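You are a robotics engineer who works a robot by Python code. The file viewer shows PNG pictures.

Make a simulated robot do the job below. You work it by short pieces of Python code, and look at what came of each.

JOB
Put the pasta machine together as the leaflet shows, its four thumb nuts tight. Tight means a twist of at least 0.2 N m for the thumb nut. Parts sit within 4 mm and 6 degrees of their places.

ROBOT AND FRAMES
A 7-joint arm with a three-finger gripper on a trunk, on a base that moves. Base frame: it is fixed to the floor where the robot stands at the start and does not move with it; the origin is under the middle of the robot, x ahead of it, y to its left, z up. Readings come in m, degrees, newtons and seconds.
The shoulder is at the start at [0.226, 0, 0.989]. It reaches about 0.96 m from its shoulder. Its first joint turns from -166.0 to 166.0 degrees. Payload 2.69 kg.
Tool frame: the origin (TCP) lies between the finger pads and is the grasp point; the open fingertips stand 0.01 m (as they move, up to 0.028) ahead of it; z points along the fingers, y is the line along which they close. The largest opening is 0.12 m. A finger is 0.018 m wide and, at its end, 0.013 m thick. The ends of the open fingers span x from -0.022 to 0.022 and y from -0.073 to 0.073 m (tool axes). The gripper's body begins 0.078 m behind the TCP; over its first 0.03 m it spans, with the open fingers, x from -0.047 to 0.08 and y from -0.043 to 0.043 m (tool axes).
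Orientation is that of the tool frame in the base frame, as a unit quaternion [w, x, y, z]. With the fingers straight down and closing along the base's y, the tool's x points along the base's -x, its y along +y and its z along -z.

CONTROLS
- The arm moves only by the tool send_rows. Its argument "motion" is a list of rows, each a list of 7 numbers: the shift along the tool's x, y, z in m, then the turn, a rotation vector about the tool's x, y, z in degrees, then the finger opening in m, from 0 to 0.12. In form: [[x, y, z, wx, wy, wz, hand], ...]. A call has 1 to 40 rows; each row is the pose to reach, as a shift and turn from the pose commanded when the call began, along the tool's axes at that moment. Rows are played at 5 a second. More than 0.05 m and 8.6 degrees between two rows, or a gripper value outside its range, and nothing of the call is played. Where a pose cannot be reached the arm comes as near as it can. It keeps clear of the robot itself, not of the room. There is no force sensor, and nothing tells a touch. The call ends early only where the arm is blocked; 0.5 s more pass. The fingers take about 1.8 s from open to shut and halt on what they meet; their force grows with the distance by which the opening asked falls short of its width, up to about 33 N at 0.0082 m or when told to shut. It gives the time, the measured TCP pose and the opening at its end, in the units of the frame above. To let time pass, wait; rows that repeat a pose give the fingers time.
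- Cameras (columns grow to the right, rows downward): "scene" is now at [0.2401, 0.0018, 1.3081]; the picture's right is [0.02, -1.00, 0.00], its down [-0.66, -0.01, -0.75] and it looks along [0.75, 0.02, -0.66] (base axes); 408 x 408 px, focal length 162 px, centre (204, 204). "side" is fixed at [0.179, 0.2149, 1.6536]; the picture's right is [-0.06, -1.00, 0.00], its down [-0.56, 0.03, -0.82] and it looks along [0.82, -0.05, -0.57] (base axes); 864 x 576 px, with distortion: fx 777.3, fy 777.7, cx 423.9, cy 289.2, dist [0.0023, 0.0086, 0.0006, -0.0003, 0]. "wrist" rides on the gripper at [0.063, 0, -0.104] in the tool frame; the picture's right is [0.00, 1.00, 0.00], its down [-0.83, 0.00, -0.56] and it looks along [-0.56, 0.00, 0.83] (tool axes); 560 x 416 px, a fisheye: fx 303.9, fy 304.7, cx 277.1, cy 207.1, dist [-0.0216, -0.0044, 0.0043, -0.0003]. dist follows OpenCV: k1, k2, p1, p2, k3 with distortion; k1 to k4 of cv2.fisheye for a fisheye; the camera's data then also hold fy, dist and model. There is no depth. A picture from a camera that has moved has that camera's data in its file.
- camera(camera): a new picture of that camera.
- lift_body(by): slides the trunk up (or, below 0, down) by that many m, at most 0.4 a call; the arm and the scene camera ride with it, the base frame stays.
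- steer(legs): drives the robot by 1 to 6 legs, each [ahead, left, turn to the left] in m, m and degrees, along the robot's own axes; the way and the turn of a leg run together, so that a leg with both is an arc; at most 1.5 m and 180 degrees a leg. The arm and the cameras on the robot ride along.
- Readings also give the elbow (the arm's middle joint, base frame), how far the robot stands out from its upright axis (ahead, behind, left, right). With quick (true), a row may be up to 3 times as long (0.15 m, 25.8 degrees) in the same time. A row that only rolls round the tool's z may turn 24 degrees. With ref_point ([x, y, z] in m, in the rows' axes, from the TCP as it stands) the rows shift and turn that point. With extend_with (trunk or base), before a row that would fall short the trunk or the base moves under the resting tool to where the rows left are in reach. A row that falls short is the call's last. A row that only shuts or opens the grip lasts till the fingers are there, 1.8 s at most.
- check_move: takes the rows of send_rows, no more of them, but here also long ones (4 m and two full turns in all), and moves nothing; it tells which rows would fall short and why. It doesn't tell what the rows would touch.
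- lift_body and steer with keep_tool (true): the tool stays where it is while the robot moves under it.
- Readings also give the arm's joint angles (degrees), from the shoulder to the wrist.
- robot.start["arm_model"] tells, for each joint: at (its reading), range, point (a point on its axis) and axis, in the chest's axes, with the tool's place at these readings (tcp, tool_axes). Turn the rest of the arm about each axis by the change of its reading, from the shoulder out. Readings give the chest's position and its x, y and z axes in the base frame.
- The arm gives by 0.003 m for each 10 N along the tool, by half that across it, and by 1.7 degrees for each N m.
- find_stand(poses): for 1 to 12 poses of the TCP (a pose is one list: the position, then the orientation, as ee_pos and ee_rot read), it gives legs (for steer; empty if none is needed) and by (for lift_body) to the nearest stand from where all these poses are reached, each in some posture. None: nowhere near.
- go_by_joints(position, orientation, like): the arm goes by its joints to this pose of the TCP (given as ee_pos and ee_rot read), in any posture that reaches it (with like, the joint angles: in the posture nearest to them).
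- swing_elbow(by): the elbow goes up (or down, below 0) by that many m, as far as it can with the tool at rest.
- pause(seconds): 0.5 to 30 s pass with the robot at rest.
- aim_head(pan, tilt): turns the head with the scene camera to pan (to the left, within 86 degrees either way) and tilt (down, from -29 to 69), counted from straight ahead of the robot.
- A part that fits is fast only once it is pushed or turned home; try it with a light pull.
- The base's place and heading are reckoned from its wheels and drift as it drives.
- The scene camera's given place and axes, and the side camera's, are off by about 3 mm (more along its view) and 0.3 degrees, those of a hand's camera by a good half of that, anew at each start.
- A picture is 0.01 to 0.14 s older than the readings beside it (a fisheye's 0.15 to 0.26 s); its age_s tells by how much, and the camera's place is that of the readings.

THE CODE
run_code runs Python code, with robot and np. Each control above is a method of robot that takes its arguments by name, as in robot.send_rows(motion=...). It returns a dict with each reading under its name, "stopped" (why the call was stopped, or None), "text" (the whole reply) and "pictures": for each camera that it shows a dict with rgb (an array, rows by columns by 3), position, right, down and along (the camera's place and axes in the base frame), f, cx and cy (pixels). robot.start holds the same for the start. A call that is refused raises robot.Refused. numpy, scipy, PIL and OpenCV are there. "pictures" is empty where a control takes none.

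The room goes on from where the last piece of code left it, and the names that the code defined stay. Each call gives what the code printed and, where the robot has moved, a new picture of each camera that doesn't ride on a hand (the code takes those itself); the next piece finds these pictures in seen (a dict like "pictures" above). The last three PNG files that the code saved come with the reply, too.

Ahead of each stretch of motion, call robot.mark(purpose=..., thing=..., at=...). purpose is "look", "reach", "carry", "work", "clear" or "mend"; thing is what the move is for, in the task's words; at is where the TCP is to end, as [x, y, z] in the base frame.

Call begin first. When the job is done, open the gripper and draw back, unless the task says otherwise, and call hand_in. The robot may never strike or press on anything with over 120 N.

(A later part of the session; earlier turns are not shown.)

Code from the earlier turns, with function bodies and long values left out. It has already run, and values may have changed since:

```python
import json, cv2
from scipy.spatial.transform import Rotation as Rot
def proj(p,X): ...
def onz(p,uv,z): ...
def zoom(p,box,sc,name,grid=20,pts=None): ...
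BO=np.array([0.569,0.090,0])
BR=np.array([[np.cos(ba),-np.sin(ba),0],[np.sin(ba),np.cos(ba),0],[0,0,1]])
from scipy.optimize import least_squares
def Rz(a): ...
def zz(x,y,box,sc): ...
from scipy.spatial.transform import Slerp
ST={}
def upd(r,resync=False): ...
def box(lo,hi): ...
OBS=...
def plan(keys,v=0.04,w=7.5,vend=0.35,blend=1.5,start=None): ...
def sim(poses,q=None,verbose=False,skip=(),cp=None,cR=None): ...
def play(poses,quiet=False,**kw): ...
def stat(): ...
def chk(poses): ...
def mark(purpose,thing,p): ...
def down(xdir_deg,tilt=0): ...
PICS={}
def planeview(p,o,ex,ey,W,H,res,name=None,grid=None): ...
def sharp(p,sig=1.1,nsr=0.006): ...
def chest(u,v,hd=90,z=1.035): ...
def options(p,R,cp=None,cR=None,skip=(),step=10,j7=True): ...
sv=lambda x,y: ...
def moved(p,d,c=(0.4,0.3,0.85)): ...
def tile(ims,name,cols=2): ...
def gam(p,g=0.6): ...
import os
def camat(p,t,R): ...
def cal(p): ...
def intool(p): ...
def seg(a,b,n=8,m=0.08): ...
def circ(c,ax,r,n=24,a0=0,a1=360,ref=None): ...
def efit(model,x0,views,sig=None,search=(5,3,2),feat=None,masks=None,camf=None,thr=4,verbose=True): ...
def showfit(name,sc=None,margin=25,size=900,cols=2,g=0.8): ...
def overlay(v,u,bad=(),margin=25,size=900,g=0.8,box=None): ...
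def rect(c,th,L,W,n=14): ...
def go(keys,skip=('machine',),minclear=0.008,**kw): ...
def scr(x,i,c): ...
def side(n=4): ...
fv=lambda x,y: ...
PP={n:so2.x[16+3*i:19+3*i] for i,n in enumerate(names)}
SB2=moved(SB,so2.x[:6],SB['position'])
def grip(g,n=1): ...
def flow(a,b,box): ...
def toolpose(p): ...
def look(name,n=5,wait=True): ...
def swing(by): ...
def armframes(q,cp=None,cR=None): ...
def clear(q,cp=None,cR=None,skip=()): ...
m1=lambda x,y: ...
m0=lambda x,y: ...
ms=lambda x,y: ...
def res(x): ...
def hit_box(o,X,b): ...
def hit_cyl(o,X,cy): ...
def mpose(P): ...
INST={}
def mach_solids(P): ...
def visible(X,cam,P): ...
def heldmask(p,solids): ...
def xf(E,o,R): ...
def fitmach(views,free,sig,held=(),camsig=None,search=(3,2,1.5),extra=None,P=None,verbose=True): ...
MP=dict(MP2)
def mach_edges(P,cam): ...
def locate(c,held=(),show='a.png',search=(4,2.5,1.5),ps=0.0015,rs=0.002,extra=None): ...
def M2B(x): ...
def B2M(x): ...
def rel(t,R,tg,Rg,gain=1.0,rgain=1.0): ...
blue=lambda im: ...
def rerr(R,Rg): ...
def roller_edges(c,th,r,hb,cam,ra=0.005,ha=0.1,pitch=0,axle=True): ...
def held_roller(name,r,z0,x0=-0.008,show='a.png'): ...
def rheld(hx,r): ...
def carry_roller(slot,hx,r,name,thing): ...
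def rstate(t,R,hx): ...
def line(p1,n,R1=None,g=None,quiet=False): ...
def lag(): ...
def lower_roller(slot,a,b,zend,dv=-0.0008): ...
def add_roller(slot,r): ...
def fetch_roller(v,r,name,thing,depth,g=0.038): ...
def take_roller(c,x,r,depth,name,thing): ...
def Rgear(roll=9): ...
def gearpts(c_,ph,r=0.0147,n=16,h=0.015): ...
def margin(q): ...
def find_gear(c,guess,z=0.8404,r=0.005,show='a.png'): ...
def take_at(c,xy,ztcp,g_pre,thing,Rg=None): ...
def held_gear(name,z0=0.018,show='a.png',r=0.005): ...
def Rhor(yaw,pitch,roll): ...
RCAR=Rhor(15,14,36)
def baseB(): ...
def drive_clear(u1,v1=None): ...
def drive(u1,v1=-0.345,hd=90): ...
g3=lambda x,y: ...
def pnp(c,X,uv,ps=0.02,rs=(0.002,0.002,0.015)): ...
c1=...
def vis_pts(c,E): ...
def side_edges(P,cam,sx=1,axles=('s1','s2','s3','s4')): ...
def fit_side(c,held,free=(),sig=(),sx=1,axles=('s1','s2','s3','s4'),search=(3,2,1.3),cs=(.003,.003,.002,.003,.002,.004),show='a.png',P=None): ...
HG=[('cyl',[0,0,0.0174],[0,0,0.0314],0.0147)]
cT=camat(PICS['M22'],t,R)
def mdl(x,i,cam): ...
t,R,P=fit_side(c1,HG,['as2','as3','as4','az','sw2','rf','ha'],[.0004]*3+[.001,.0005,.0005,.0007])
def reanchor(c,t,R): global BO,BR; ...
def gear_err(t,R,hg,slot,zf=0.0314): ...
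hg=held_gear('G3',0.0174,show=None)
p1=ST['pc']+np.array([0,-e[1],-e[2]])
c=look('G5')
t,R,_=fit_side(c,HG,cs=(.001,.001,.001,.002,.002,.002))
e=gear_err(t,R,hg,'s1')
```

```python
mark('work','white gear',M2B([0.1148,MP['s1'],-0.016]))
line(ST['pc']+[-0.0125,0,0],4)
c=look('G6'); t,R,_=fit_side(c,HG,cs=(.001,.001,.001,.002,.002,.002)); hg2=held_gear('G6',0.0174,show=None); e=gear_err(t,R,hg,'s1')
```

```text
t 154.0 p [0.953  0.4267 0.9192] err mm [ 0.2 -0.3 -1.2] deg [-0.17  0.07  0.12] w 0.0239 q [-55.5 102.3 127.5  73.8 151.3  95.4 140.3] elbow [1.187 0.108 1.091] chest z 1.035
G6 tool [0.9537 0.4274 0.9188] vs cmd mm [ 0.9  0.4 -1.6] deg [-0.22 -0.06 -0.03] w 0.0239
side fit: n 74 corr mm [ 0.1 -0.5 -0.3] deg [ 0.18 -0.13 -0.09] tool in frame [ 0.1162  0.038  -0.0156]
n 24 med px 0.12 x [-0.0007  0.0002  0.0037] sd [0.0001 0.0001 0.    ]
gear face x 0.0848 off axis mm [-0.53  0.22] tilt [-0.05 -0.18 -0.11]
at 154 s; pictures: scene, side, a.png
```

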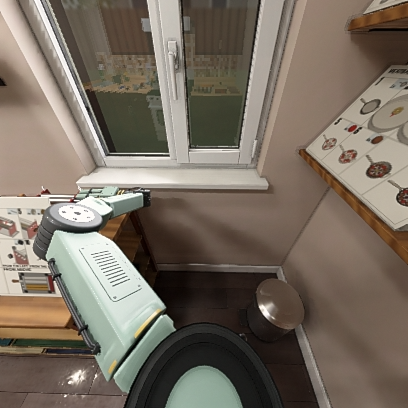

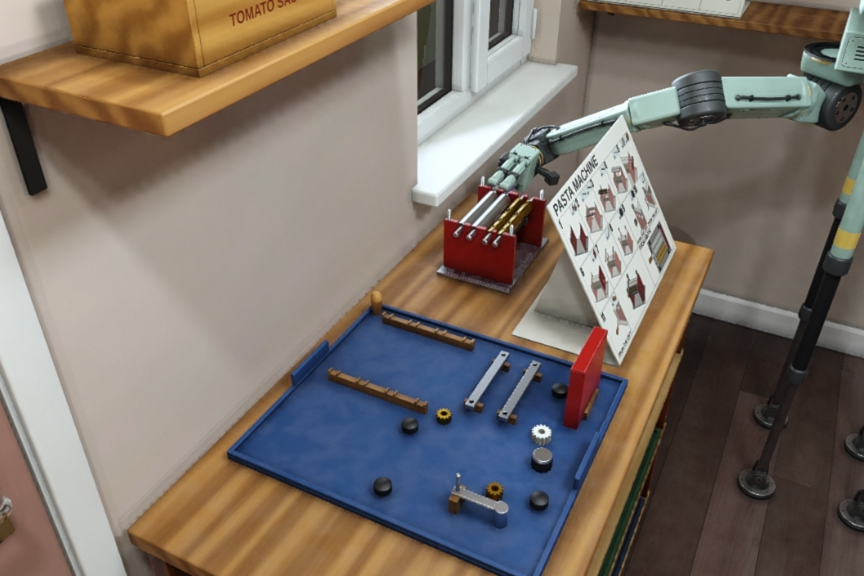

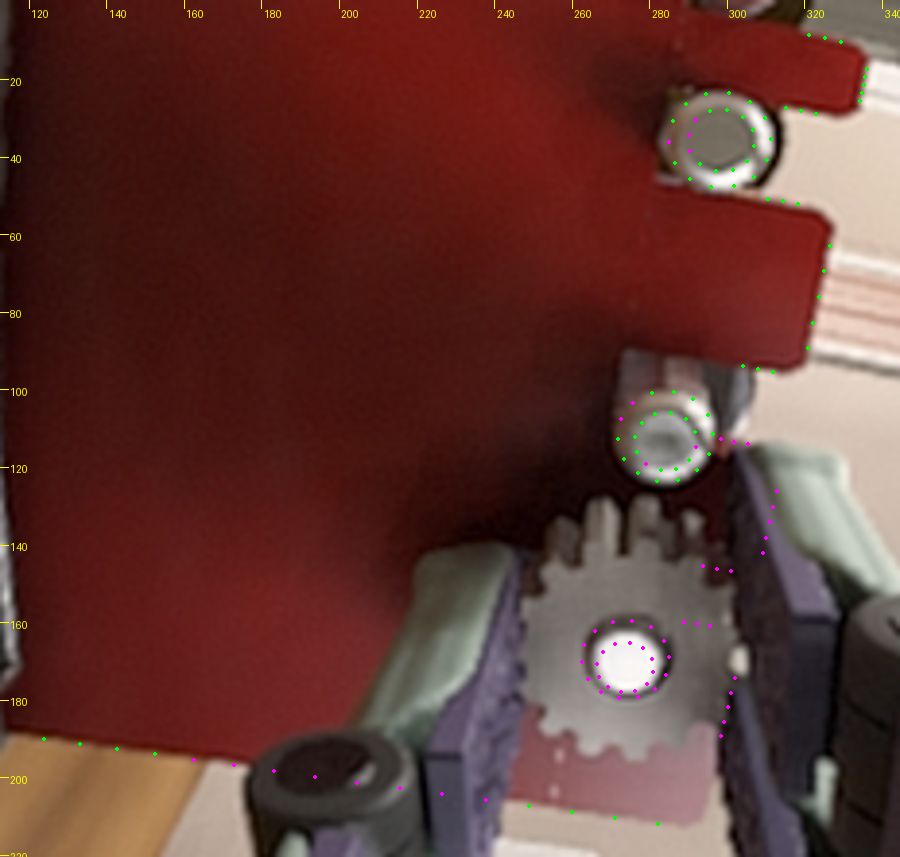

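```python
Sa=side(3)
line(ST['pc']+[-0.0055,0,0],2)
c=look('G7'); t,R,_=fit_side(c,HG,cs=(.001,.001,.001,.002,.002,.002)); e=gear_err(t,R,hg,'s1')
Sb=side(3); print('frame shift px',flow(Sa['f32'],Sb['f32'],(432,245,520,298)),'axle s1',flow(Sa['f32'],Sb['f32'],(448,226,463,240)),'gear in hand',flow(PICS['G6']['f32'],PICS['G7']['f32'],(255,180,292,198)),flow(PICS['G6']['f32'],PICS['G7']['f32'],(252,126,292,148)))
```

```text
t 155.0 p [0.9499 0.4261 0.9197] err mm [ 2.6 -0.9 -0.7] deg [-0.14 -0.05  0.22] w 0.0239 q [-55.5 102.2 127.6  73.2 151.2  94.9 140.4] elbow [1.188 0.105 1.09 ] chest z 1.035
G7 tool [0.9509 0.4268 0.919 ] vs cmd mm [ 3.6 -0.2 -1.5] deg [-0.38 -0.07 -0.03] w 0.0239
side fit: n 68 corr mm [ 0.3  0.3 -1.1] deg [ 0.25 -0.17 -0.13] tool in frame [ 0.1136  0.0382 -0.0162]
gear face x 0.0822 off axis mm [-0.3  -0.45] tilt [-0.13 -0.23 -0.15]
frame shift px [-0.    0.02] axle s1 [-0.22  0.16] gear in hand [0.35 1.22] [-0.22  0.18]
at 156 s; pictures: scene, side, a.png
```

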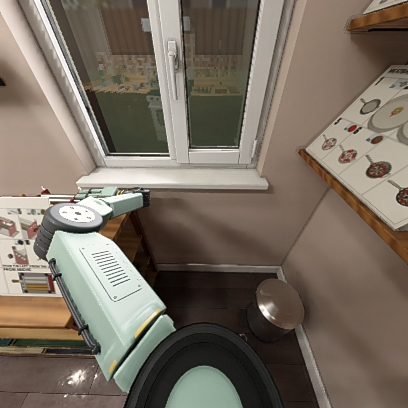

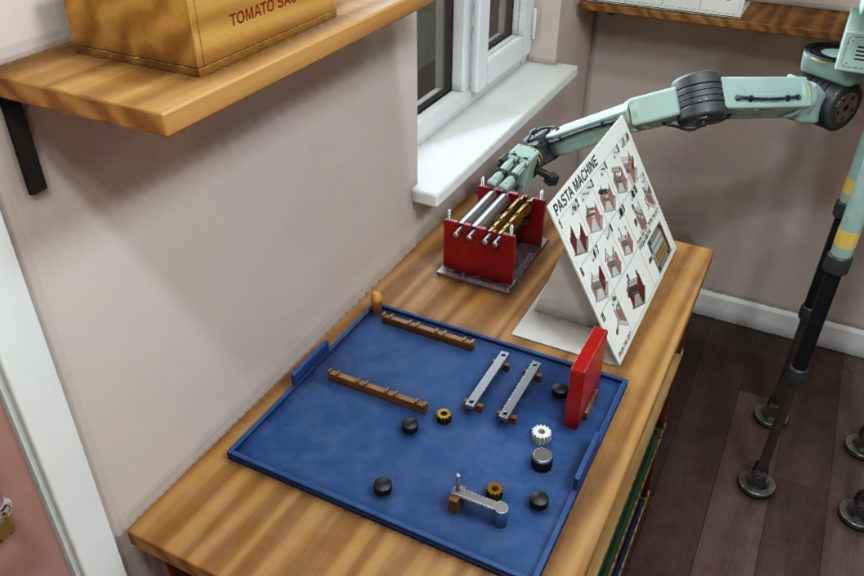

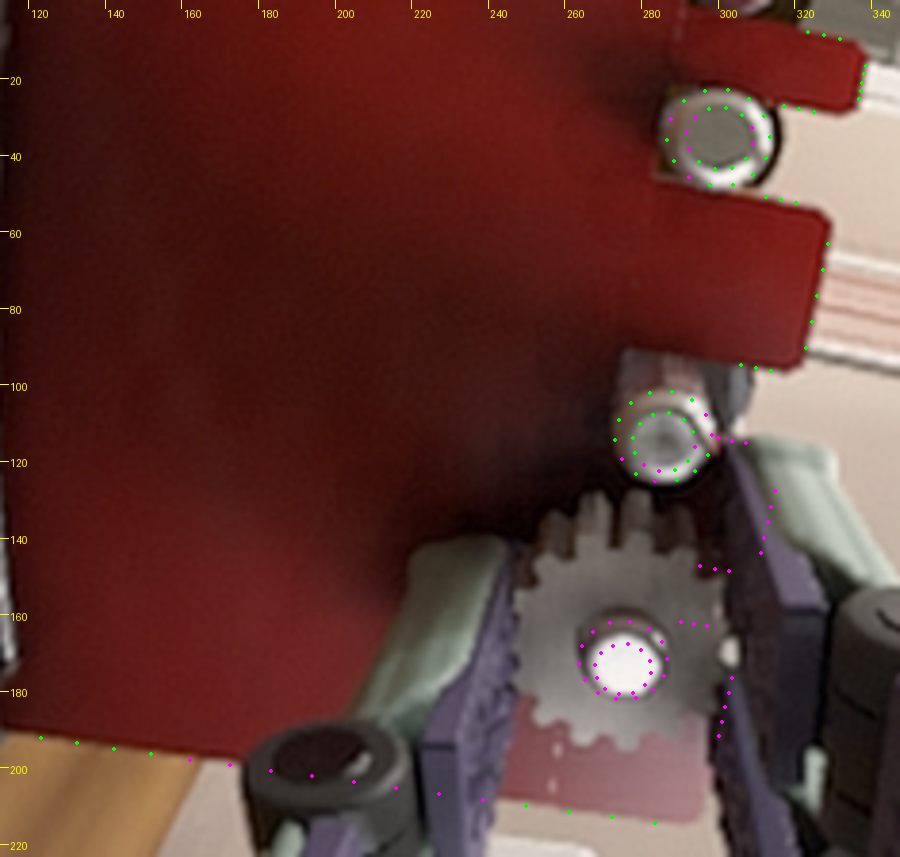

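```python
line(ST['pc']+[0.0065,0,0],2)
c=look('G8'); t,R,_=fit_side(c,HG,cs=(.001,.001,.001,.002,.002,.002),show=None); e=gear_err(t,R,hg,'s1')
Sc=side(3); print('frame shift px',flow(Sa['f32'],Sc['f32'],(432,245,520,298)),'axle s1',flow(Sa['f32'],Sc['f32'],(448,226,463,240)))
tile([overlay(cal(n),np.zeros((0,2)),box=(240,90,310,200),size=700) for n in ('G6','G7','G8')],'a.png',3)
```

```text
t 156.4 p [0.9529 0.4257 0.9196] err mm [-0.9 -1.3 -0.8] deg [-0.03 -0.01  0.11] w 0.0239 q [-55.6 102.4 127.6  74.  151.2  95.3 140.1] elbow [1.188 0.108 1.092] chest z 1.035
G8 tool [0.9531 0.4258 0.919 ] vs cmd mm [-0.7 -1.2 -1.5] deg [-0.36 -0.03  0.12] w 0.0239
side fit: n 74 corr mm [ 0.6  0.6 -0.6] deg [ 0.25 -0.17 -0.11] tool in frame [ 0.116   0.0375 -0.0157]
gear face x 0.0846 off axis mm [-1.08  0.08] tilt [-0.11 -0.2   0.02]
frame shift px [-0.01  0.02] axle s1 [-0.27  0.15]
at 157 s; pictures: scene, side, a.png
```

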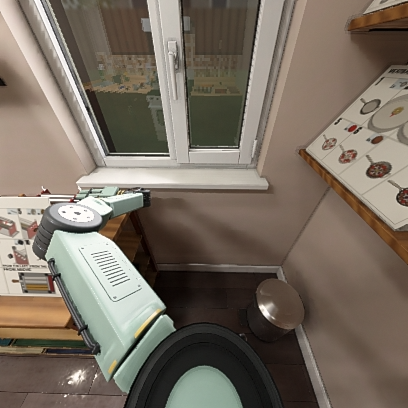

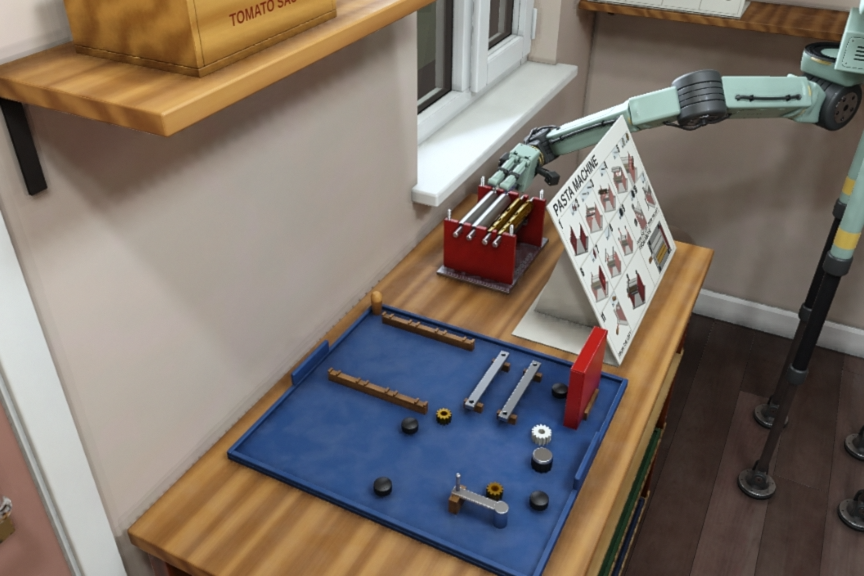

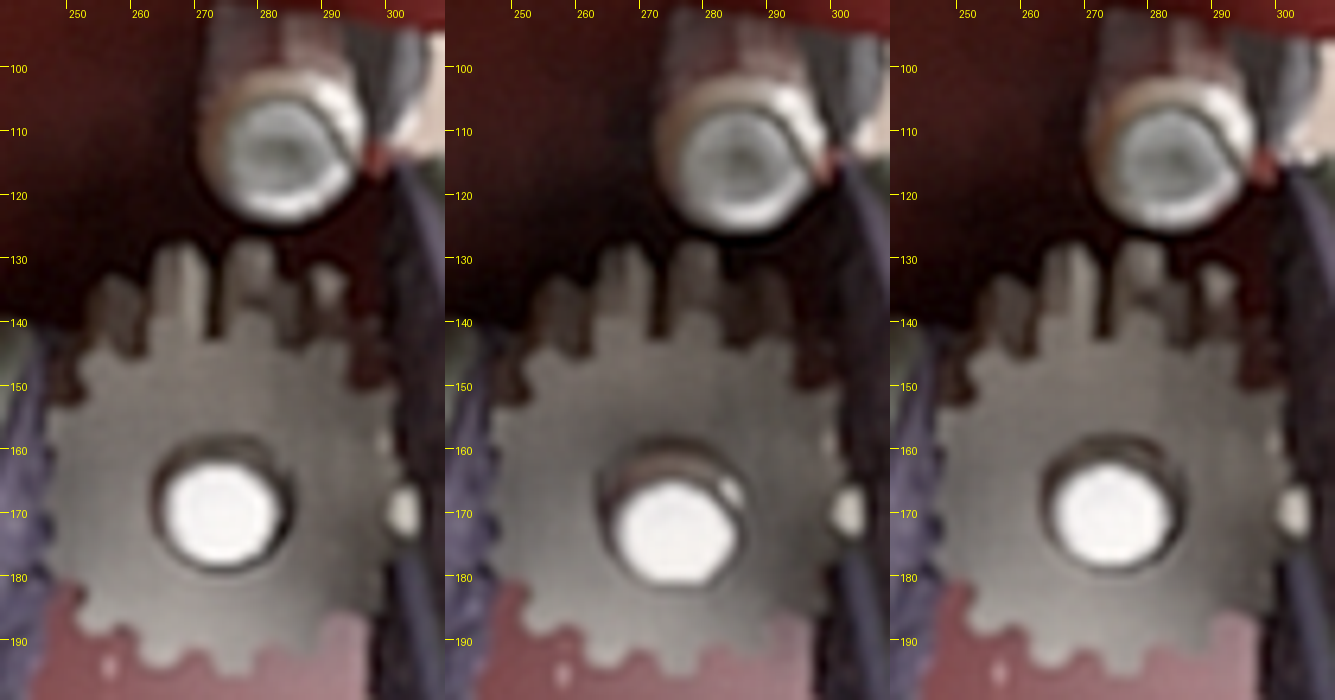

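```python
line(ST['pc']+[-0.0038,0.0004,0],1)
mark('clear','white gear',[1.0,0.42,0.925])
play([(ST['pc'],ST['Rc'],0.036)],quiet=True)
go([(ST['pc']+[0.028,0,0],None,0.04,0.7),([1.0,0.418,0.93],None,0.045)],v=0.025,skip=(),blend=1.0)
INST['g1']=('cyl',[0.083,MP['as1'],MP['az']],[0.097,MP['as1'],MP['az']],0.0147)
c=look('G9'); t,R,_=fit_side(c,(),axles=('s2','s3','s4'),cs=(.001,.001,.001,.002,.002,.002))
cR0=cal('R0'); cT0=moved(cal('T0'),np.r_[-0.0028,0.0002,-0.0011,0,0,-0.001])
tile([zoom(SB2,(520,315,630,450),6,'t.png',10),zoom(gam(sharp(cR0),0.7),(420,140,560,300),5,'t.png',10),zoom(gam(sharp(cT0),0.7),(420,180,560,320),5,'t.png',10)],'b.png',3); os.remove('t.png')
```

```text
t 157.3 p [0.9504 0.4266 0.919 ] err mm [ 0.4 -0.8 -1.4] deg [-0.17  0.07  0.12] w 0.0239 q [-55.6 102.3 127.7  73.5 151.2  95.  140.2] elbow [1.187 0.107 1.09 ] chest z 1.035
rows 5 clear (0.028, 'wrist-sill', 0) | t 160.0 p [1.0001 0.4173 0.9297] err mm [ 0.1 -0.7 -0.3] deg [-0.07 -0.06 -0.07] w 0.0448 q [-55.4 105.4 126.5  82.5 148.7 101.8 138. ] elbow [1.192 0.109 1.11 ] chest z 1.035
G9 tool [1.0002 0.4185 0.9292] vs cmd mm [ 0.2  0.5 -0.8] deg [-0.21 -0.08 -0.25] w 0.0448
side fit: n 109 corr mm [ 1.1  0.  -0.5] deg [ 0.05 -0.07 -0.06] tool in frame [ 0.1637  0.0296 -0.0054]
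at 160 s; pictures: scene, side, a.png
```

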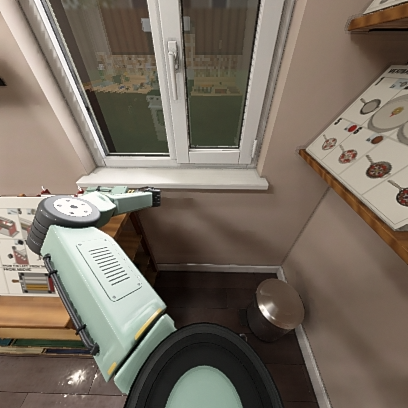

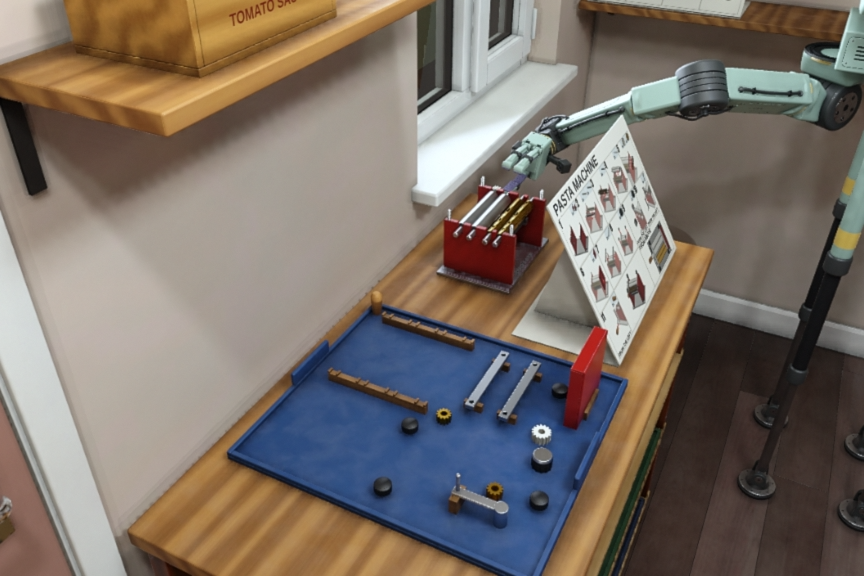

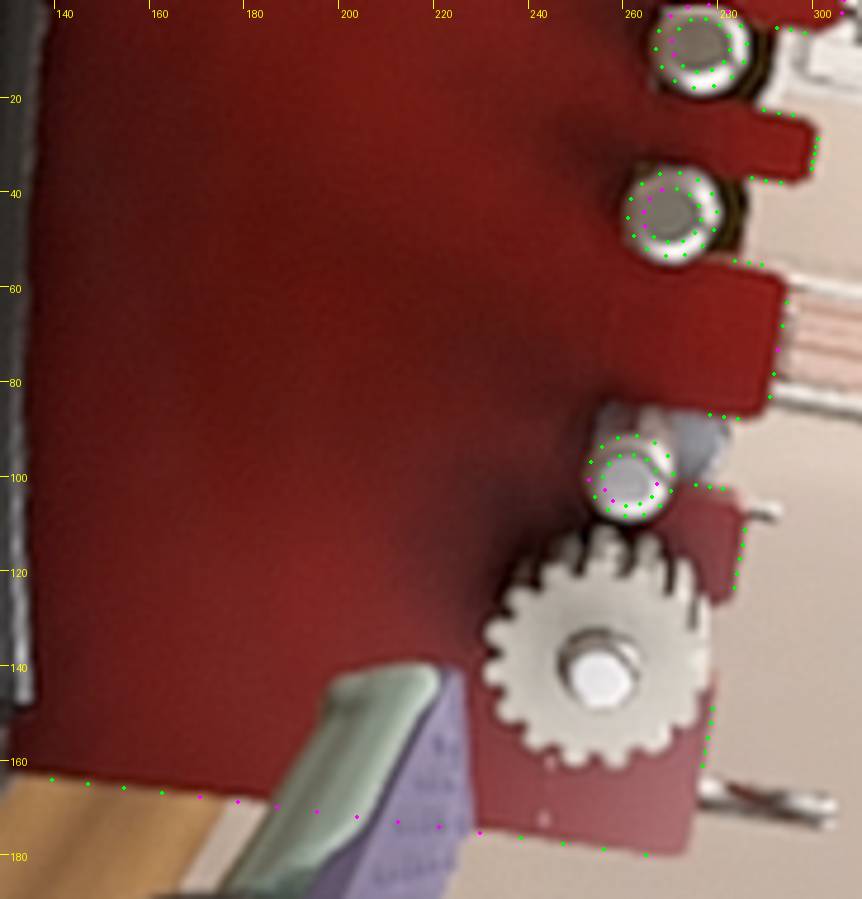

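View /workdir/runs/start0/b.png

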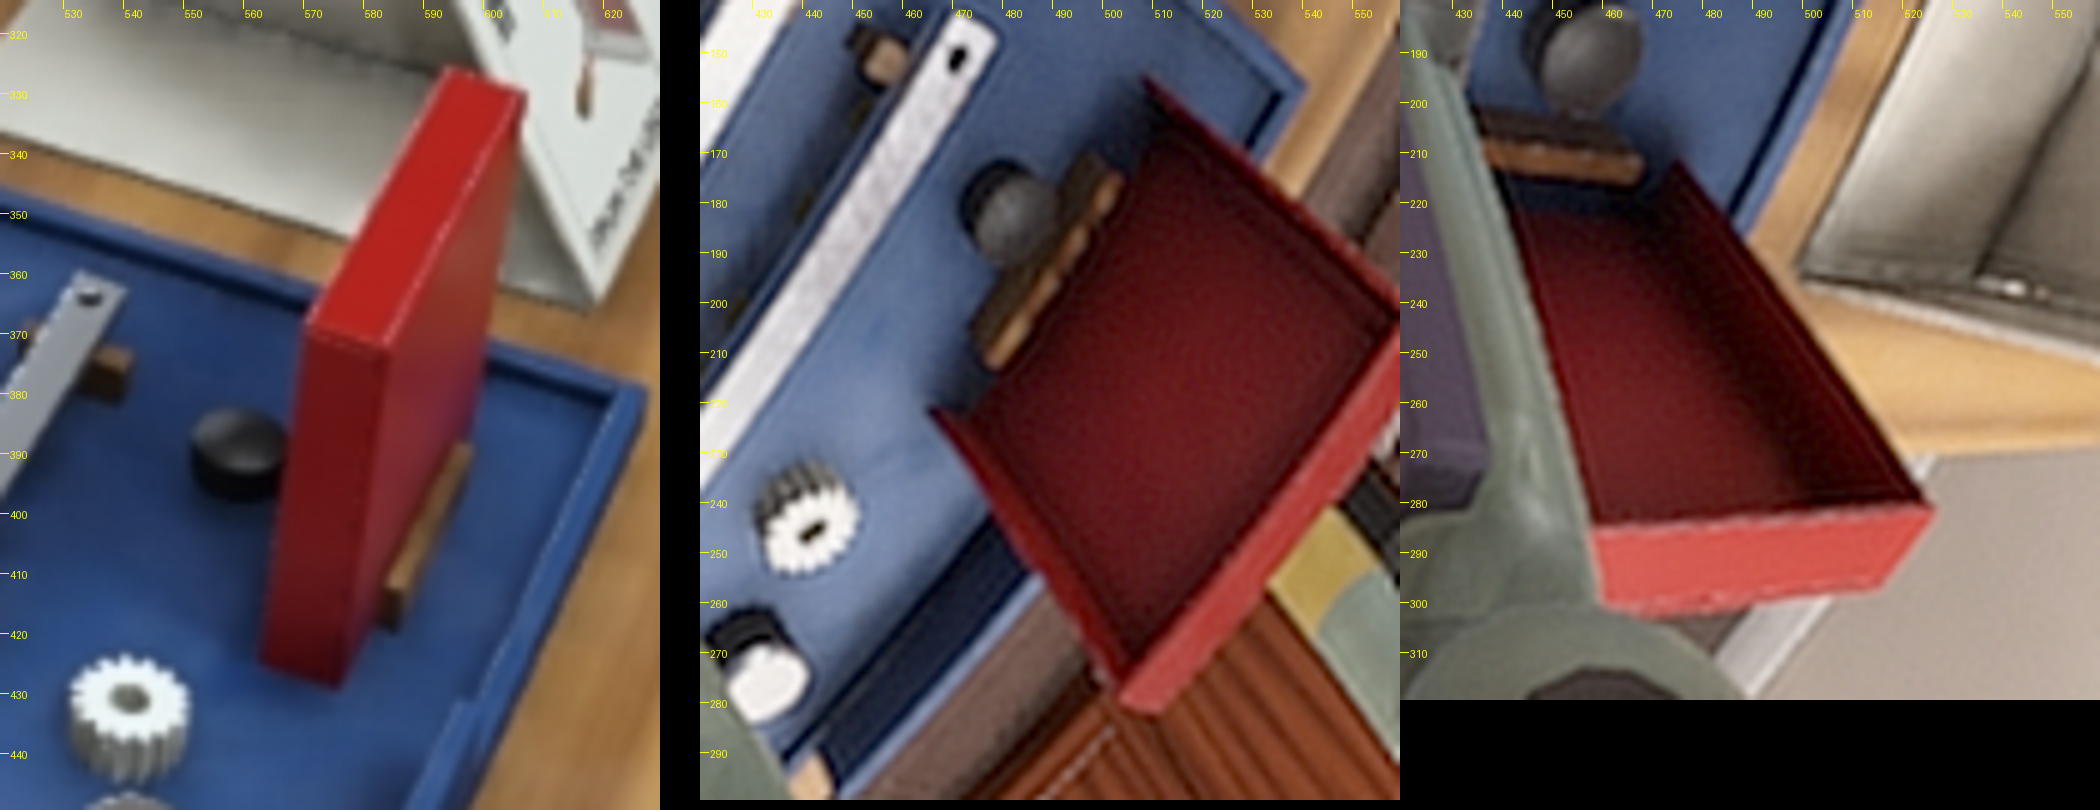

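```python
cs_=lambda x,y:zz(x,y,(520,315),6); cr_=lambda x,y:zz(x-700,y,(420,140),5); ct_=lambda x,y:zz(x-1400,y,(420,180),5)
OB=[(SB2,[((-1,1,1),cs_(306,322)),((-1,-1,1),cs_(385,346)),((1,1,1),cs_(448,66)),((1,-1,1),cs_(527,92)),((-1,1,0),cs_(259,662)),((-1,-1,0),cs_(340,690))]),
(cR0,[((1,1,0),cr_(1143,74)),((-1,1,0),cr_(928,408)),((-1,1,1),cr_(1118,704)),((-1,-1,1),cr_(1160,715))]),(cT0,[((1,1,0),ct_(1679,158)),((1,1,1),ct_(1936,510)),((1,-1,1),ct_(1882,586))])]
def res(x):
    r=[]
    for j,(c_,ob) in enumerate(OB):
        X=np.array([[x[0],x[1],x[2]]+Rz(x[3])@(np.array(k)*[x[4]/2,x[5]/2,x[6]]) for k,_ in ob]); r+=list(((proj(moved(c_,np.r_[x[7+3*j:10+3*j],0,0,0]),X)-[uv for _,uv in ob])/0.5).ravel())
    return np.r_[r,x[7:]/0.001,(x[2]-0.8265)/0.001]
so=least_squares(res,[0.497,0.095,0.8265,0,0.114,0.022,0.107]+[0]*9,x_scale=0.001); CV=so.x[:7]; print(CV,np.sqrt(np.diag(np.linalg.inv(so.jac.T@so.jac)))[:7],np.abs(so.fun).max())
TR={k:onz(SB2,sv(*uv),z) for k,(uv,z) in {'w2':((1157,472),0.8404),'b1':((806,408),0.8404),'b2':((989.5,678),0.8404),'w1':((428.5,369),0.8404),'dial':((1161,557),0.8467),'n1':((586,660),0.8405),'n2':((683,442),0.8405),'n3':((1148,710),0.8405),'n4':((1222,317),0.8405)}.items()}
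print(TR)
OBS['cover']=box([CV[0]-CV[4]/2,CV[1]-CV[5]/2,0.82],[CV[0]+CV[4]/2,CV[1]+CV[5]/2,CV[2]+CV[6]])
for ub in (0.85,0.9,0.95):
    cp,cR=chest(ub,-0.345,z=1.035)
    for k in ('w2','b1','b2'):
        o=[(psi,int(cl[0]*1000),cl[1],int(q[6])) for ws,psi,cl,q in options([TR[k][0],TR[k][1],0.8586],down(-135),cp,cR,step=10,j7=False) if ws==1 and 60<=psi<=90]
        print(ub,k,o)
```

```text
[ 0.5     0.0968  0.8261 -0.0806  0.1112  0.02    0.1113] [0.0008 0.0007 0.0007 0.2888 0.0007 0.0004 0.0005] 1.384136052270378
{'w2': array([0.4031, 0.1281, 0.8404]), 'b1': array([0.3715, 0.2708, 0.8404]), 'b2': array([0.2732, 0.1463, 0.8404]), 'w1': array([0.3198, 0.4233, 0.8404]), 'dial': array([0.3541, 0.1089, 0.8467]), 'n1': array([0.2119, 0.2846, 0.8405]), 'n2': array([0.3305, 0.3068, 0.8405]), 'n3': array([0.2859, 0.0883, 0.8405]), 'n4': array([0.5042, 0.1357, 0.8405])}
0.85 w2 [(60, 8, 'hand-cover', -118), (70, 8, 'hand-cover', -121), (80, 8, 'hand-cover', -123), (90, 8, 'hand-cover', -124)]
0.85 b1 [(60, 113, 'hand-bench', -116), (70, 113, 'hand-bench', -118), (80, 113, 'hand-bench', -120), (90, 95, 'fore-cover', -120)]
0.85 b2 [(60, 113, 'hand-bench', -99), (70, 113, 'hand-bench', -101), (80, 113, 'hand-bench', -102), (90, 113, 'hand-bench', -103)]
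0.9 w2 [(60, 8, 'hand-cover', -111), (70, 8, 'hand-cover', -113), (80, 8, 'hand-cover', -115), (90, 8, 'hand-cover', -116)]
0.9 b1 [(60, 113, 'hand-bench', -107), (70, 113, 'hand-bench', -109), (80, 109, 'fore-cover', -110), (90, 93, 'fore-cover', -111)]
0.9 b2 [(60, 113, 'hand-bench', -89), (70, 113, 'hand-bench', -91), (80, 113, 'hand-bench', -92), (90, 113, 'hand-bench', -92)]
0.95 w2 [(60, 8, 'hand-cover', -103), (70, 8, 'hand-cover', -106), (80, 8, 'hand-cover', -107), (90, 8, 'hand-cover', -108)]
0.95 b1 [(60, 97, 'fore-leaf', -96), (70, 98, 'fore-leaf', -97), (80, 97, 'fore-leaf', -98), (90, 89, 'fore-cover', -99)]
0.95 b2 []
at 160 s; pictures: none, as the robot has not moved
```

```python
def handpts():
    P=[];r=[]
    for x in (-0.018,0,0.018):
        for y in (-0.034,0,0.034):
            for z in (-0.087,-0.11,-0.135): P.append([x,y,z]);r.append(0.0105)
    for z in (-0.087,-0.11): 
        for y in (-0.013,0.013): P.append([-0.038,y,z]);r.append(0.0105)
    P+=[[0.069,0,-0.116],[0.045,0,-0.135]]; r+=[0.023,0.012]
    for z in (-0.15,-0.175,-0.2): P.append([0,0,z]);r.append(0.04)
    return np.array(P),np.array(r)
HP,HR=handpts()
def leave_G(g):
    b=baseB()[0]
    return go([([1.003,0.405,1.04],Rgear(12),g),([b-0.475,0.40,1.16],RCAR,g)],skip=())
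def to_tray(k,th,g,z=0.9,via=None):
    p=np.array([TR[k][0]+0.0015,TR[k][1],z]); p0=ST['pc']
    mid=np.array([p[0]-0.01,0.5*p[1]+0.5*p0[1]-0.02,1.07]) if via is None else via
    Rm=Slerp([0,1],Rot.from_matrix([ST['Rc'],down(th)]))(0.55).as_matrix()
    return [(mid,Rm,g),(p+[0,0,0.075],down(th),g),(p,None,g,0.7)]
mark('reach','white gear',[TR['w2'][0],TR['w2'][1],0.8586])
if leave_G(0.045) and drive(0.93):
    keys=to_tray('w2',-6,0.044); ps=plan(keys); print(len(ps),sim(ps),chk(ps))
```

```text
rows 10 clear (0.037, 'hand-sill', 0) | t 162.8 p [0.9939 0.4004 1.1604] err mm [-1.   0.4  0.4] deg [-0.08  0.08  0.18] w 0.0448 q [-78.  114.6  86.4  92.2 141.3  90.4 146.6] elbow [ 1.155 -0.017  1.185] chest z 1.035
drive clearance (0.078, 'fore-leaf')
None base [ 0.9334 -0.3492  1.0344] 90.59
t 167.7 p [0.4588 0.39   1.1594] err mm [0. 0. 0.] deg [0. 0. 0.] w 0.0448 q [-78.1 114.7  86.4  92.4 141.3  90.5 146.5] elbow [ 0.619 -0.023  1.188] chest z 1.034
19 (array([-101.6067,   84.4551,   67.8861,   81.2949,   99.3824,  110.8327,  119.7156]), np.float64(0.0), (0.045, 'hand-cover', 18)) every row is in reach
at 168 s; pictures: scene, side
```

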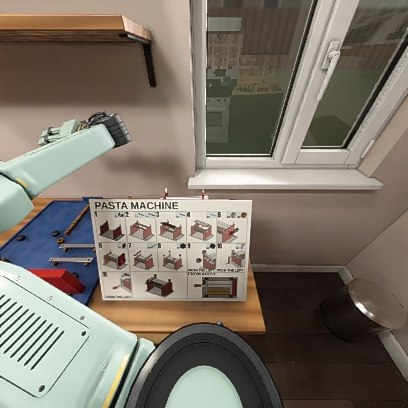

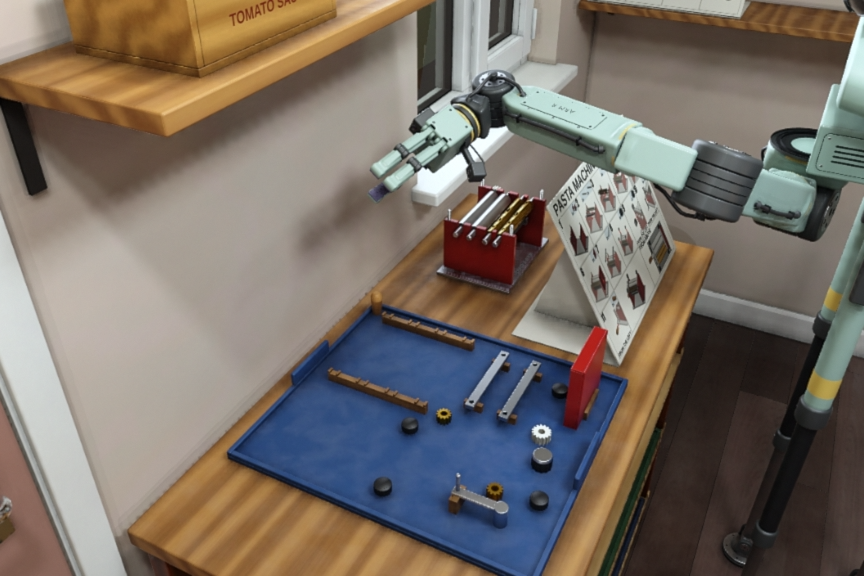

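```python
go(keys,skip=())
c=look('G10')
def blob_guess(c,k,z=0.8404):
    im=planeview(c,[TR[k][0]-0.05,TR[k][1]+0.05,z],[1,0,0],[0,-1,0],0.1,0.1,0.0005).astype(np.float32)
    f=cv2.GaussianBlur(im[...,0]-0.6*im[...,2],(0,0),1); yy,xx=np.mgrid[-26:27,-26:27]; rr=np.hypot(xx,yy)*0.0005
    ro=0.012 if k[0]=='w' else 0.009; ker=((rr>0.0058)&(rr<ro)).astype(np.float32); ker/=ker.sum(); ker-=(rr<0.0045)/(rr<0.0045).sum()*0.7
    sc=cv2.filter2D(f,-1,ker.astype(np.float32)); j,i=np.unravel_index(sc.argmax(),sc.shape); return np.array([TR[k][0]-0.05+(i+.5)*0.0005,TR[k][1]+0.05-(j+.5)*0.0005])
g_=blob_guess(c,'w2'); print(g_); x=find_gear(c,g_,r=0.0051,show=None)
model,xx,views,M=efit.last; overlay(c,proj(c,model(xx,0,None)[:,:3]),box=(120,0,440,300),size=1000).save('a.png')
```

```text
rows 19 clear (0.045, 'hand-cover', 18) | t 172.0 p [0.4046 0.1282 0.8999] err mm [ 0.   0.2 -0.1] deg [-0.25  0.06 -0.35] w 0.0448 q [-105.    97.6   83.7   81.4   83.5   97.5  119.7] elbow [ 0.578 -0.187  1.083] chest z 1.034
G10 tool [0.4045 0.1281 0.9001] vs cmd mm [-0.1  0.1  0.1] deg [-0.22  0.16 -0.4 ] w 0.0448
[0.4074 0.1103]
n 20 med px 0.3 x [0.4072 0.11  ] sd [0.0001 0.0001]
at 172 s; pictures: scene, side, a.png
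```

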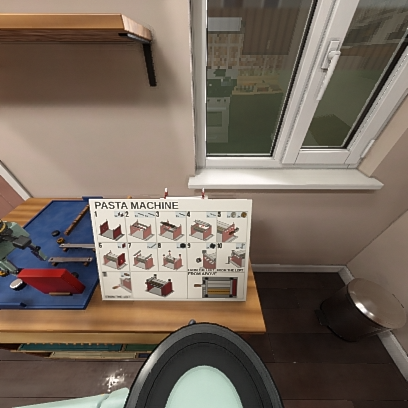

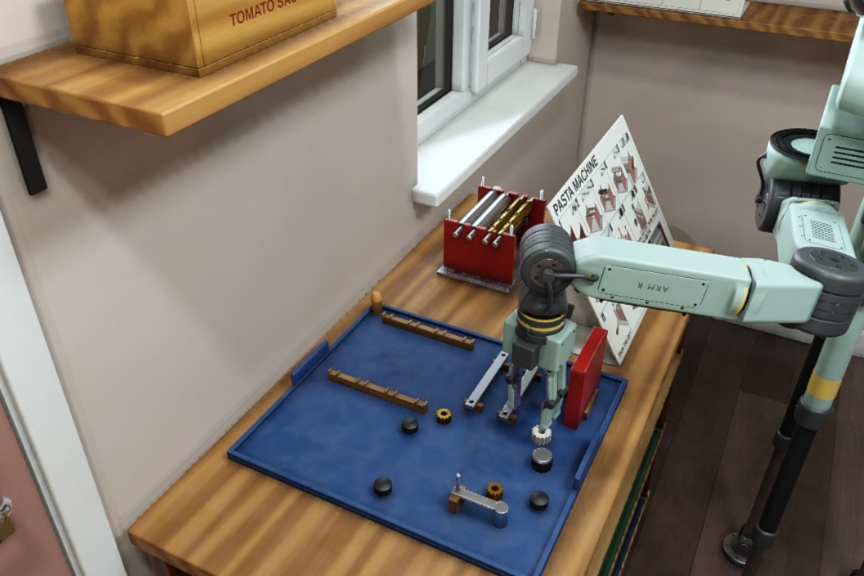

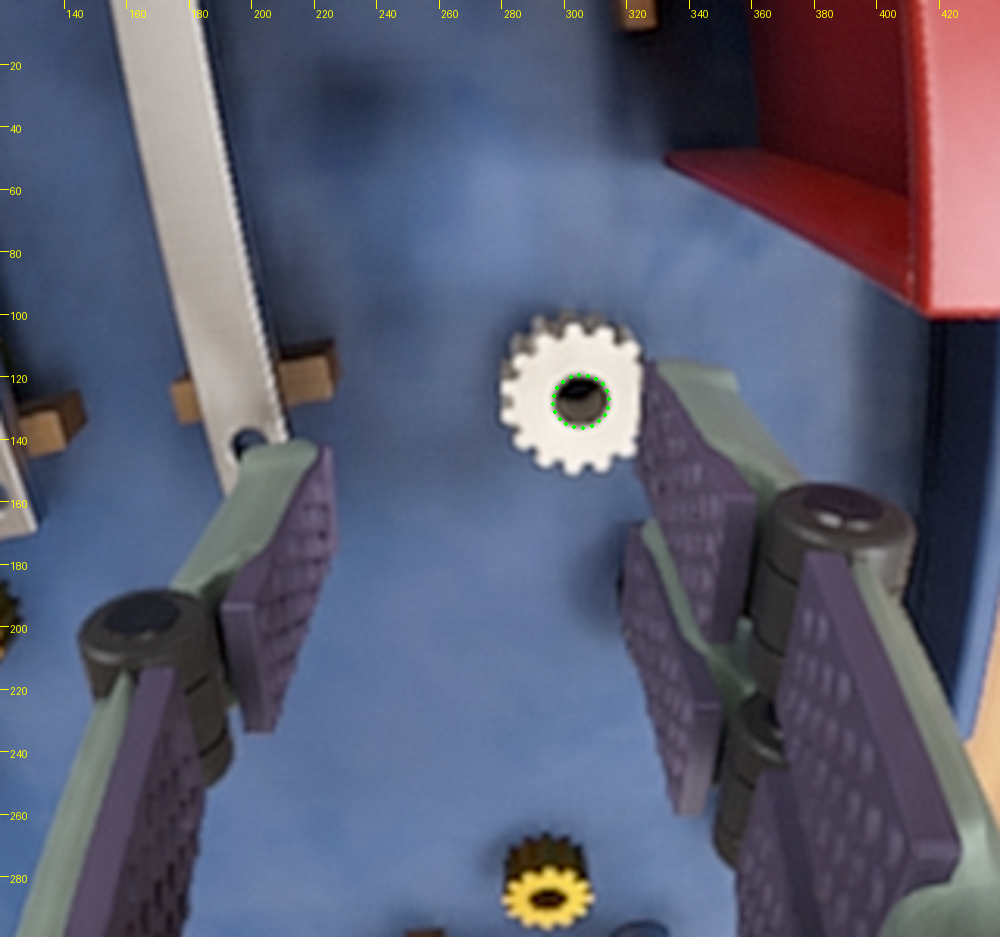

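```python
def anchor_pts(c,X,uv,do=True):
    X=np.array(X,float); uv=np.array(uv)
    so=least_squares(lambda d:np.r_[((proj(moved(c,d,c['t']),X)-uv)/1.0).ravel(),d[:3]/[.03,.03,.001],d[3:]/[.002,.002,.03]],np.zeros(6),x_scale=0.001); d=so.x
    print('anchor',(d[:3]*1000).round(1),np.degrees(d[3:]).round(2),so.fun[:-6].round(1))
    t=c['t']+d[:3];R=Rot.from_rotvec(d[3:]).as_matrix()@c['Rt']
    if do: reanchor(c,t,R)
    A=Rz(np.degrees(d[5])); return camat(c,np.r_[t[:2],c['t'][2]],A@c['Rt'])
for k in ('w2','b1','b2','dial','n1','n2','n3','n4'): TR[k]=TR[k]+[0.0012,0,0]
gz=lambda x,y:zz(x,y,(120,0),3.125)
c=anchor_pts(c,[TR['w2'],TR['b2'],[0.4444,0.1068,0.8261],[0.4444,0.1068,0.9374],PP['h3']],[gz(581,401),gz(547,898),gz(664,158),gz(918,316),gz(248,442)])
print(onz(c,[gz(111,0),gz(212,450)],0.8476),baseB(),np.degrees(np.arctan2(ST['cR'][1,0],ST['cR'][0,0])))
x=find_gear(c,TR['w2'],r=0.0051,show=None)
```

```text
anchor [-2.4 17.4  0.3] [ 0.07  0.17 -0.98] [-1.1  0.1 -1.1 -0.3  0.4  2.7  0.7 -1.9  0.5  2.1]
re-anchored by [-2.4 17.4  0.3] -0.98
[[0.4906 0.1947 0.8476]
 [0.4074 0.194  0.8476]] [ 0.9222 -0.3402  1.0337] 89.60450419590423
n 20 med px 0.3 x [0.4045 0.1274] sd [0.0001 0.0001]
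at 172 s; pictures: none, as the robot has not moved
```

```python
take_at(c,x,0.859,0.039,'white gear',down(-6))
def to_carry():
    b=baseB()[0]; p0=ST['pc']; pc_=np.array([b-0.475,0.40,1.16]); Rm=Slerp([0,1],Rot.from_matrix([ST['Rc'],RCAR]))(0.45).as_matrix()
    return go([(p0+[0,0,0.075],None,None,0.9),([p0[0]-0.005,0.5*p0[1]+0.18,1.07],Rm,None),(pc_,RCAR,None)],skip=())
zf=ST['p'][2]-0.8404; print('outer face at tool z',zf)
if abs(ST['w']-0.0239)<0.001:
    mark('carry','white gear',M2B([0.115,MP['s2'],-0.016]))
    if to_carry():
        c=look('G11',wait=False); hg=held_gear('G11',zf)
        drive(1.465)
```

```text
rows 5 clear (0.016, 'hand-cover', 4) | t 173.8 p [0.4039 0.1289 0.8585] err mm [-0.6  1.6 -0.4] deg [-0.22  0.16 -0.39] w 0.0391 q [-108.3   94.5   86.    85.5   85.8   94.3  118. ] elbow [ 0.572 -0.193  1.066] chest z 1.034
t 174.8 p [0.4039 0.1289 0.8585] err mm [-0.6  1.6 -0.4] deg [-0.22  0.16 -0.39] w 0.0242 q [-108.3   94.5   86.    85.5   85.7   94.3  118. ] elbow [ 0.572 -0.193  1.066] chest z 1.034
outer face at tool z 0.018100000000000005
rows 18 clear (0.017, 'hand-cover', 0) | t 178.7 p [0.4472 0.3996 1.16  ] err mm [-0.  -0.4 -0. ] deg [ 0.01 -0.23  0.01] w 0.0242 q [-78.8 113.6  85.7  91.4 142.1  90.4 147.2] elbow [ 0.605 -0.017  1.184] chest z 1.036
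G11 tool [0.4479 0.3996 1.1593] vs cmd mm [ 0.7 -0.4 -0.7] deg [-0.02 -0.22 -0.15] w 0.0242
n 23 med px 0.09 x [-0.0002  0.0003  0.0053] sd [0.0001 0.0001 0.    ]
drive clearance (0.077, 'fore-leaf')
None base [ 1.4643 -0.3422  1.0355] 90.73
t 183.2 p [0.9753 0.3887 1.1589] err mm [0. 0. 0.] deg [0. 0. 0.] w 0.0242 q [-78.8 113.6  85.7  91.4 142.   90.5 147.2] elbow [ 1.143 -0.022  1.183] chest z 1.036
at 183 s; pictures: scene, side, a.png
```

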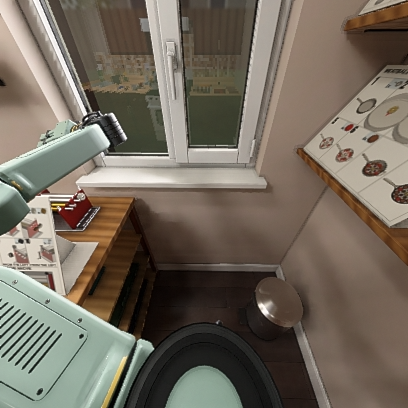

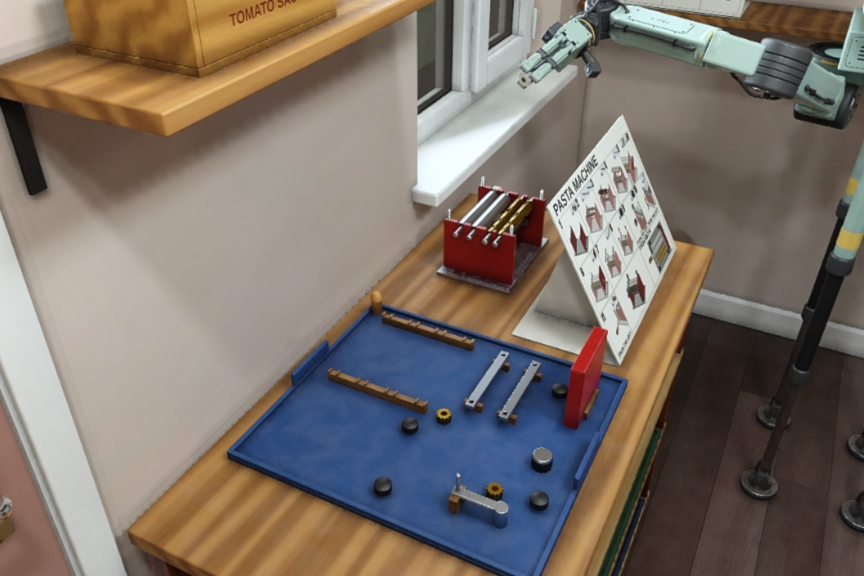

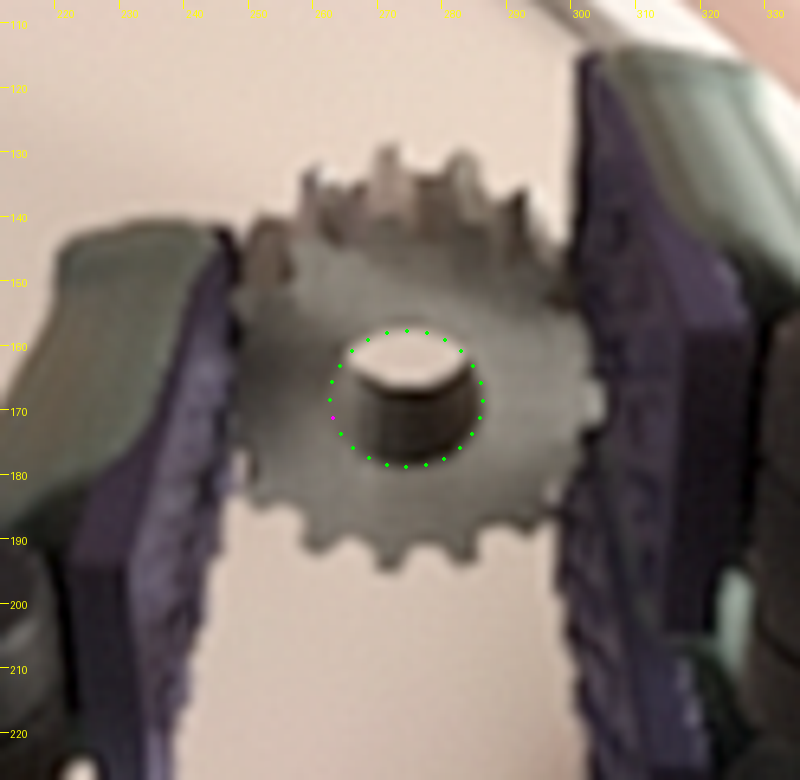

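```python
def redmask(c):
    f=c['f32']; return ((f[...,0]>1.45*f[...,1])&(f[...,0]>1.35*f[...,2])&(f[...,1]<1.25*f[...,2]+4)&(f[...,0]>25)).astype(np.float32)
def coarse_side(c,held,sx=1):
    yy,zz_=np.meshgrid(np.arange(-0.1,0.1,0.002),np.arange(-0.09,0.02,0.002)); yy=yy.ravel();zz_=zz_.ravel()
    ins=(np.abs(yy)<MP['L'])&(zz_<0)
    for k in ('s1','s2','s3','s4'): ins&=~((np.abs(yy-MP[k])<0.0058)&(zz_>-0.021))
    X=np.c_[np.full(len(yy),sx*(MP['G']+MP['T'])),yy,zz_]; o,R=mpose(MP); Xb=X@R.T+o; rm=redmask(c); hm=heldmask(c,held); best=(-1e9,)
    wt=np.where(ins,1.,-1.)*np.where(zz_>-0.022,3,1)
    for du in np.arange(-0.02,0.0201,0.002):
        for dv in np.arange(-0.026,0.0261,0.001):
            u=np.round(proj(c,Xb-[du,dv,0])).astype(int); ok=(u[:,0]>=0)&(u[:,0]<560)&(u[:,1]>=0)&(u[:,1]<416); u=u[ok]; m=~hm[u[:,1],u[:,0]]
            sc=((2*rm[u[m,1],u[m,0]]-1)*wt[ok][m]).sum()/np.abs(wt[ok][m]).sum()
            if sc>best[0]: best=(sc,du,dv)
    print('coarse',np.round(best,4)); return camat(c,c['t']+[best[1],best[2],0],c['Rt'])
def arrive_G(slot,name,held,axles):
    v_=MP['v']+MP[slot]
    go([([1.003,0.5*(v_+0.39),1.03],Rgear(12),None),([1.003,v_,0.9195],Rgear(9),None,0.8)],skip=())
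    c=look(name); c1=coarse_side(c,held)
    t,R,_=fit_side(c1,held,axles=axles,search=(4,2.5,1.5,1.3),cs=(.003,.003,.0015,.003,.002,.012)); return c,t,R
HG=[('cyl',[0,0,zf],[0,0,zf+0.014],0.0147)]
c,t,R=arrive_G('s2','G12',HG,('s2','s3','s4')); print(t-c['t'],rerr(R,c['Rt']))
```

```text
rows 11 clear (0.051, 'hand-bench', 10) | t 185.7 p [1.0021 0.4003 0.9201] err mm [-0.9 -0.4  0.6] deg [ 0.23 -0.14  0.15] w 0.0242 q [-56.6 105.1 126.5  85.8 149.  104.1 135.8] elbow [1.179 0.099 1.111] chest z 1.036
G12 tool [1.0028 0.4014 0.9194] vs cmd mm [-0.2  0.7 -0.1] deg [ 0.22 -0.18 -0.05] w 0.0242
coarse [ 0.917  0.006 -0.001]
side fit: n 75 corr mm [ 3.9 -0.4 -1.2] deg [ 0.08 -0.04  0.08] tool in frame [ 0.175   0.0111 -0.016 ]
[ 0.0099 -0.0014 -0.0012] [ 0.08 -0.04  0.08]
at 186 s; pictures: scene, side, a.png
```

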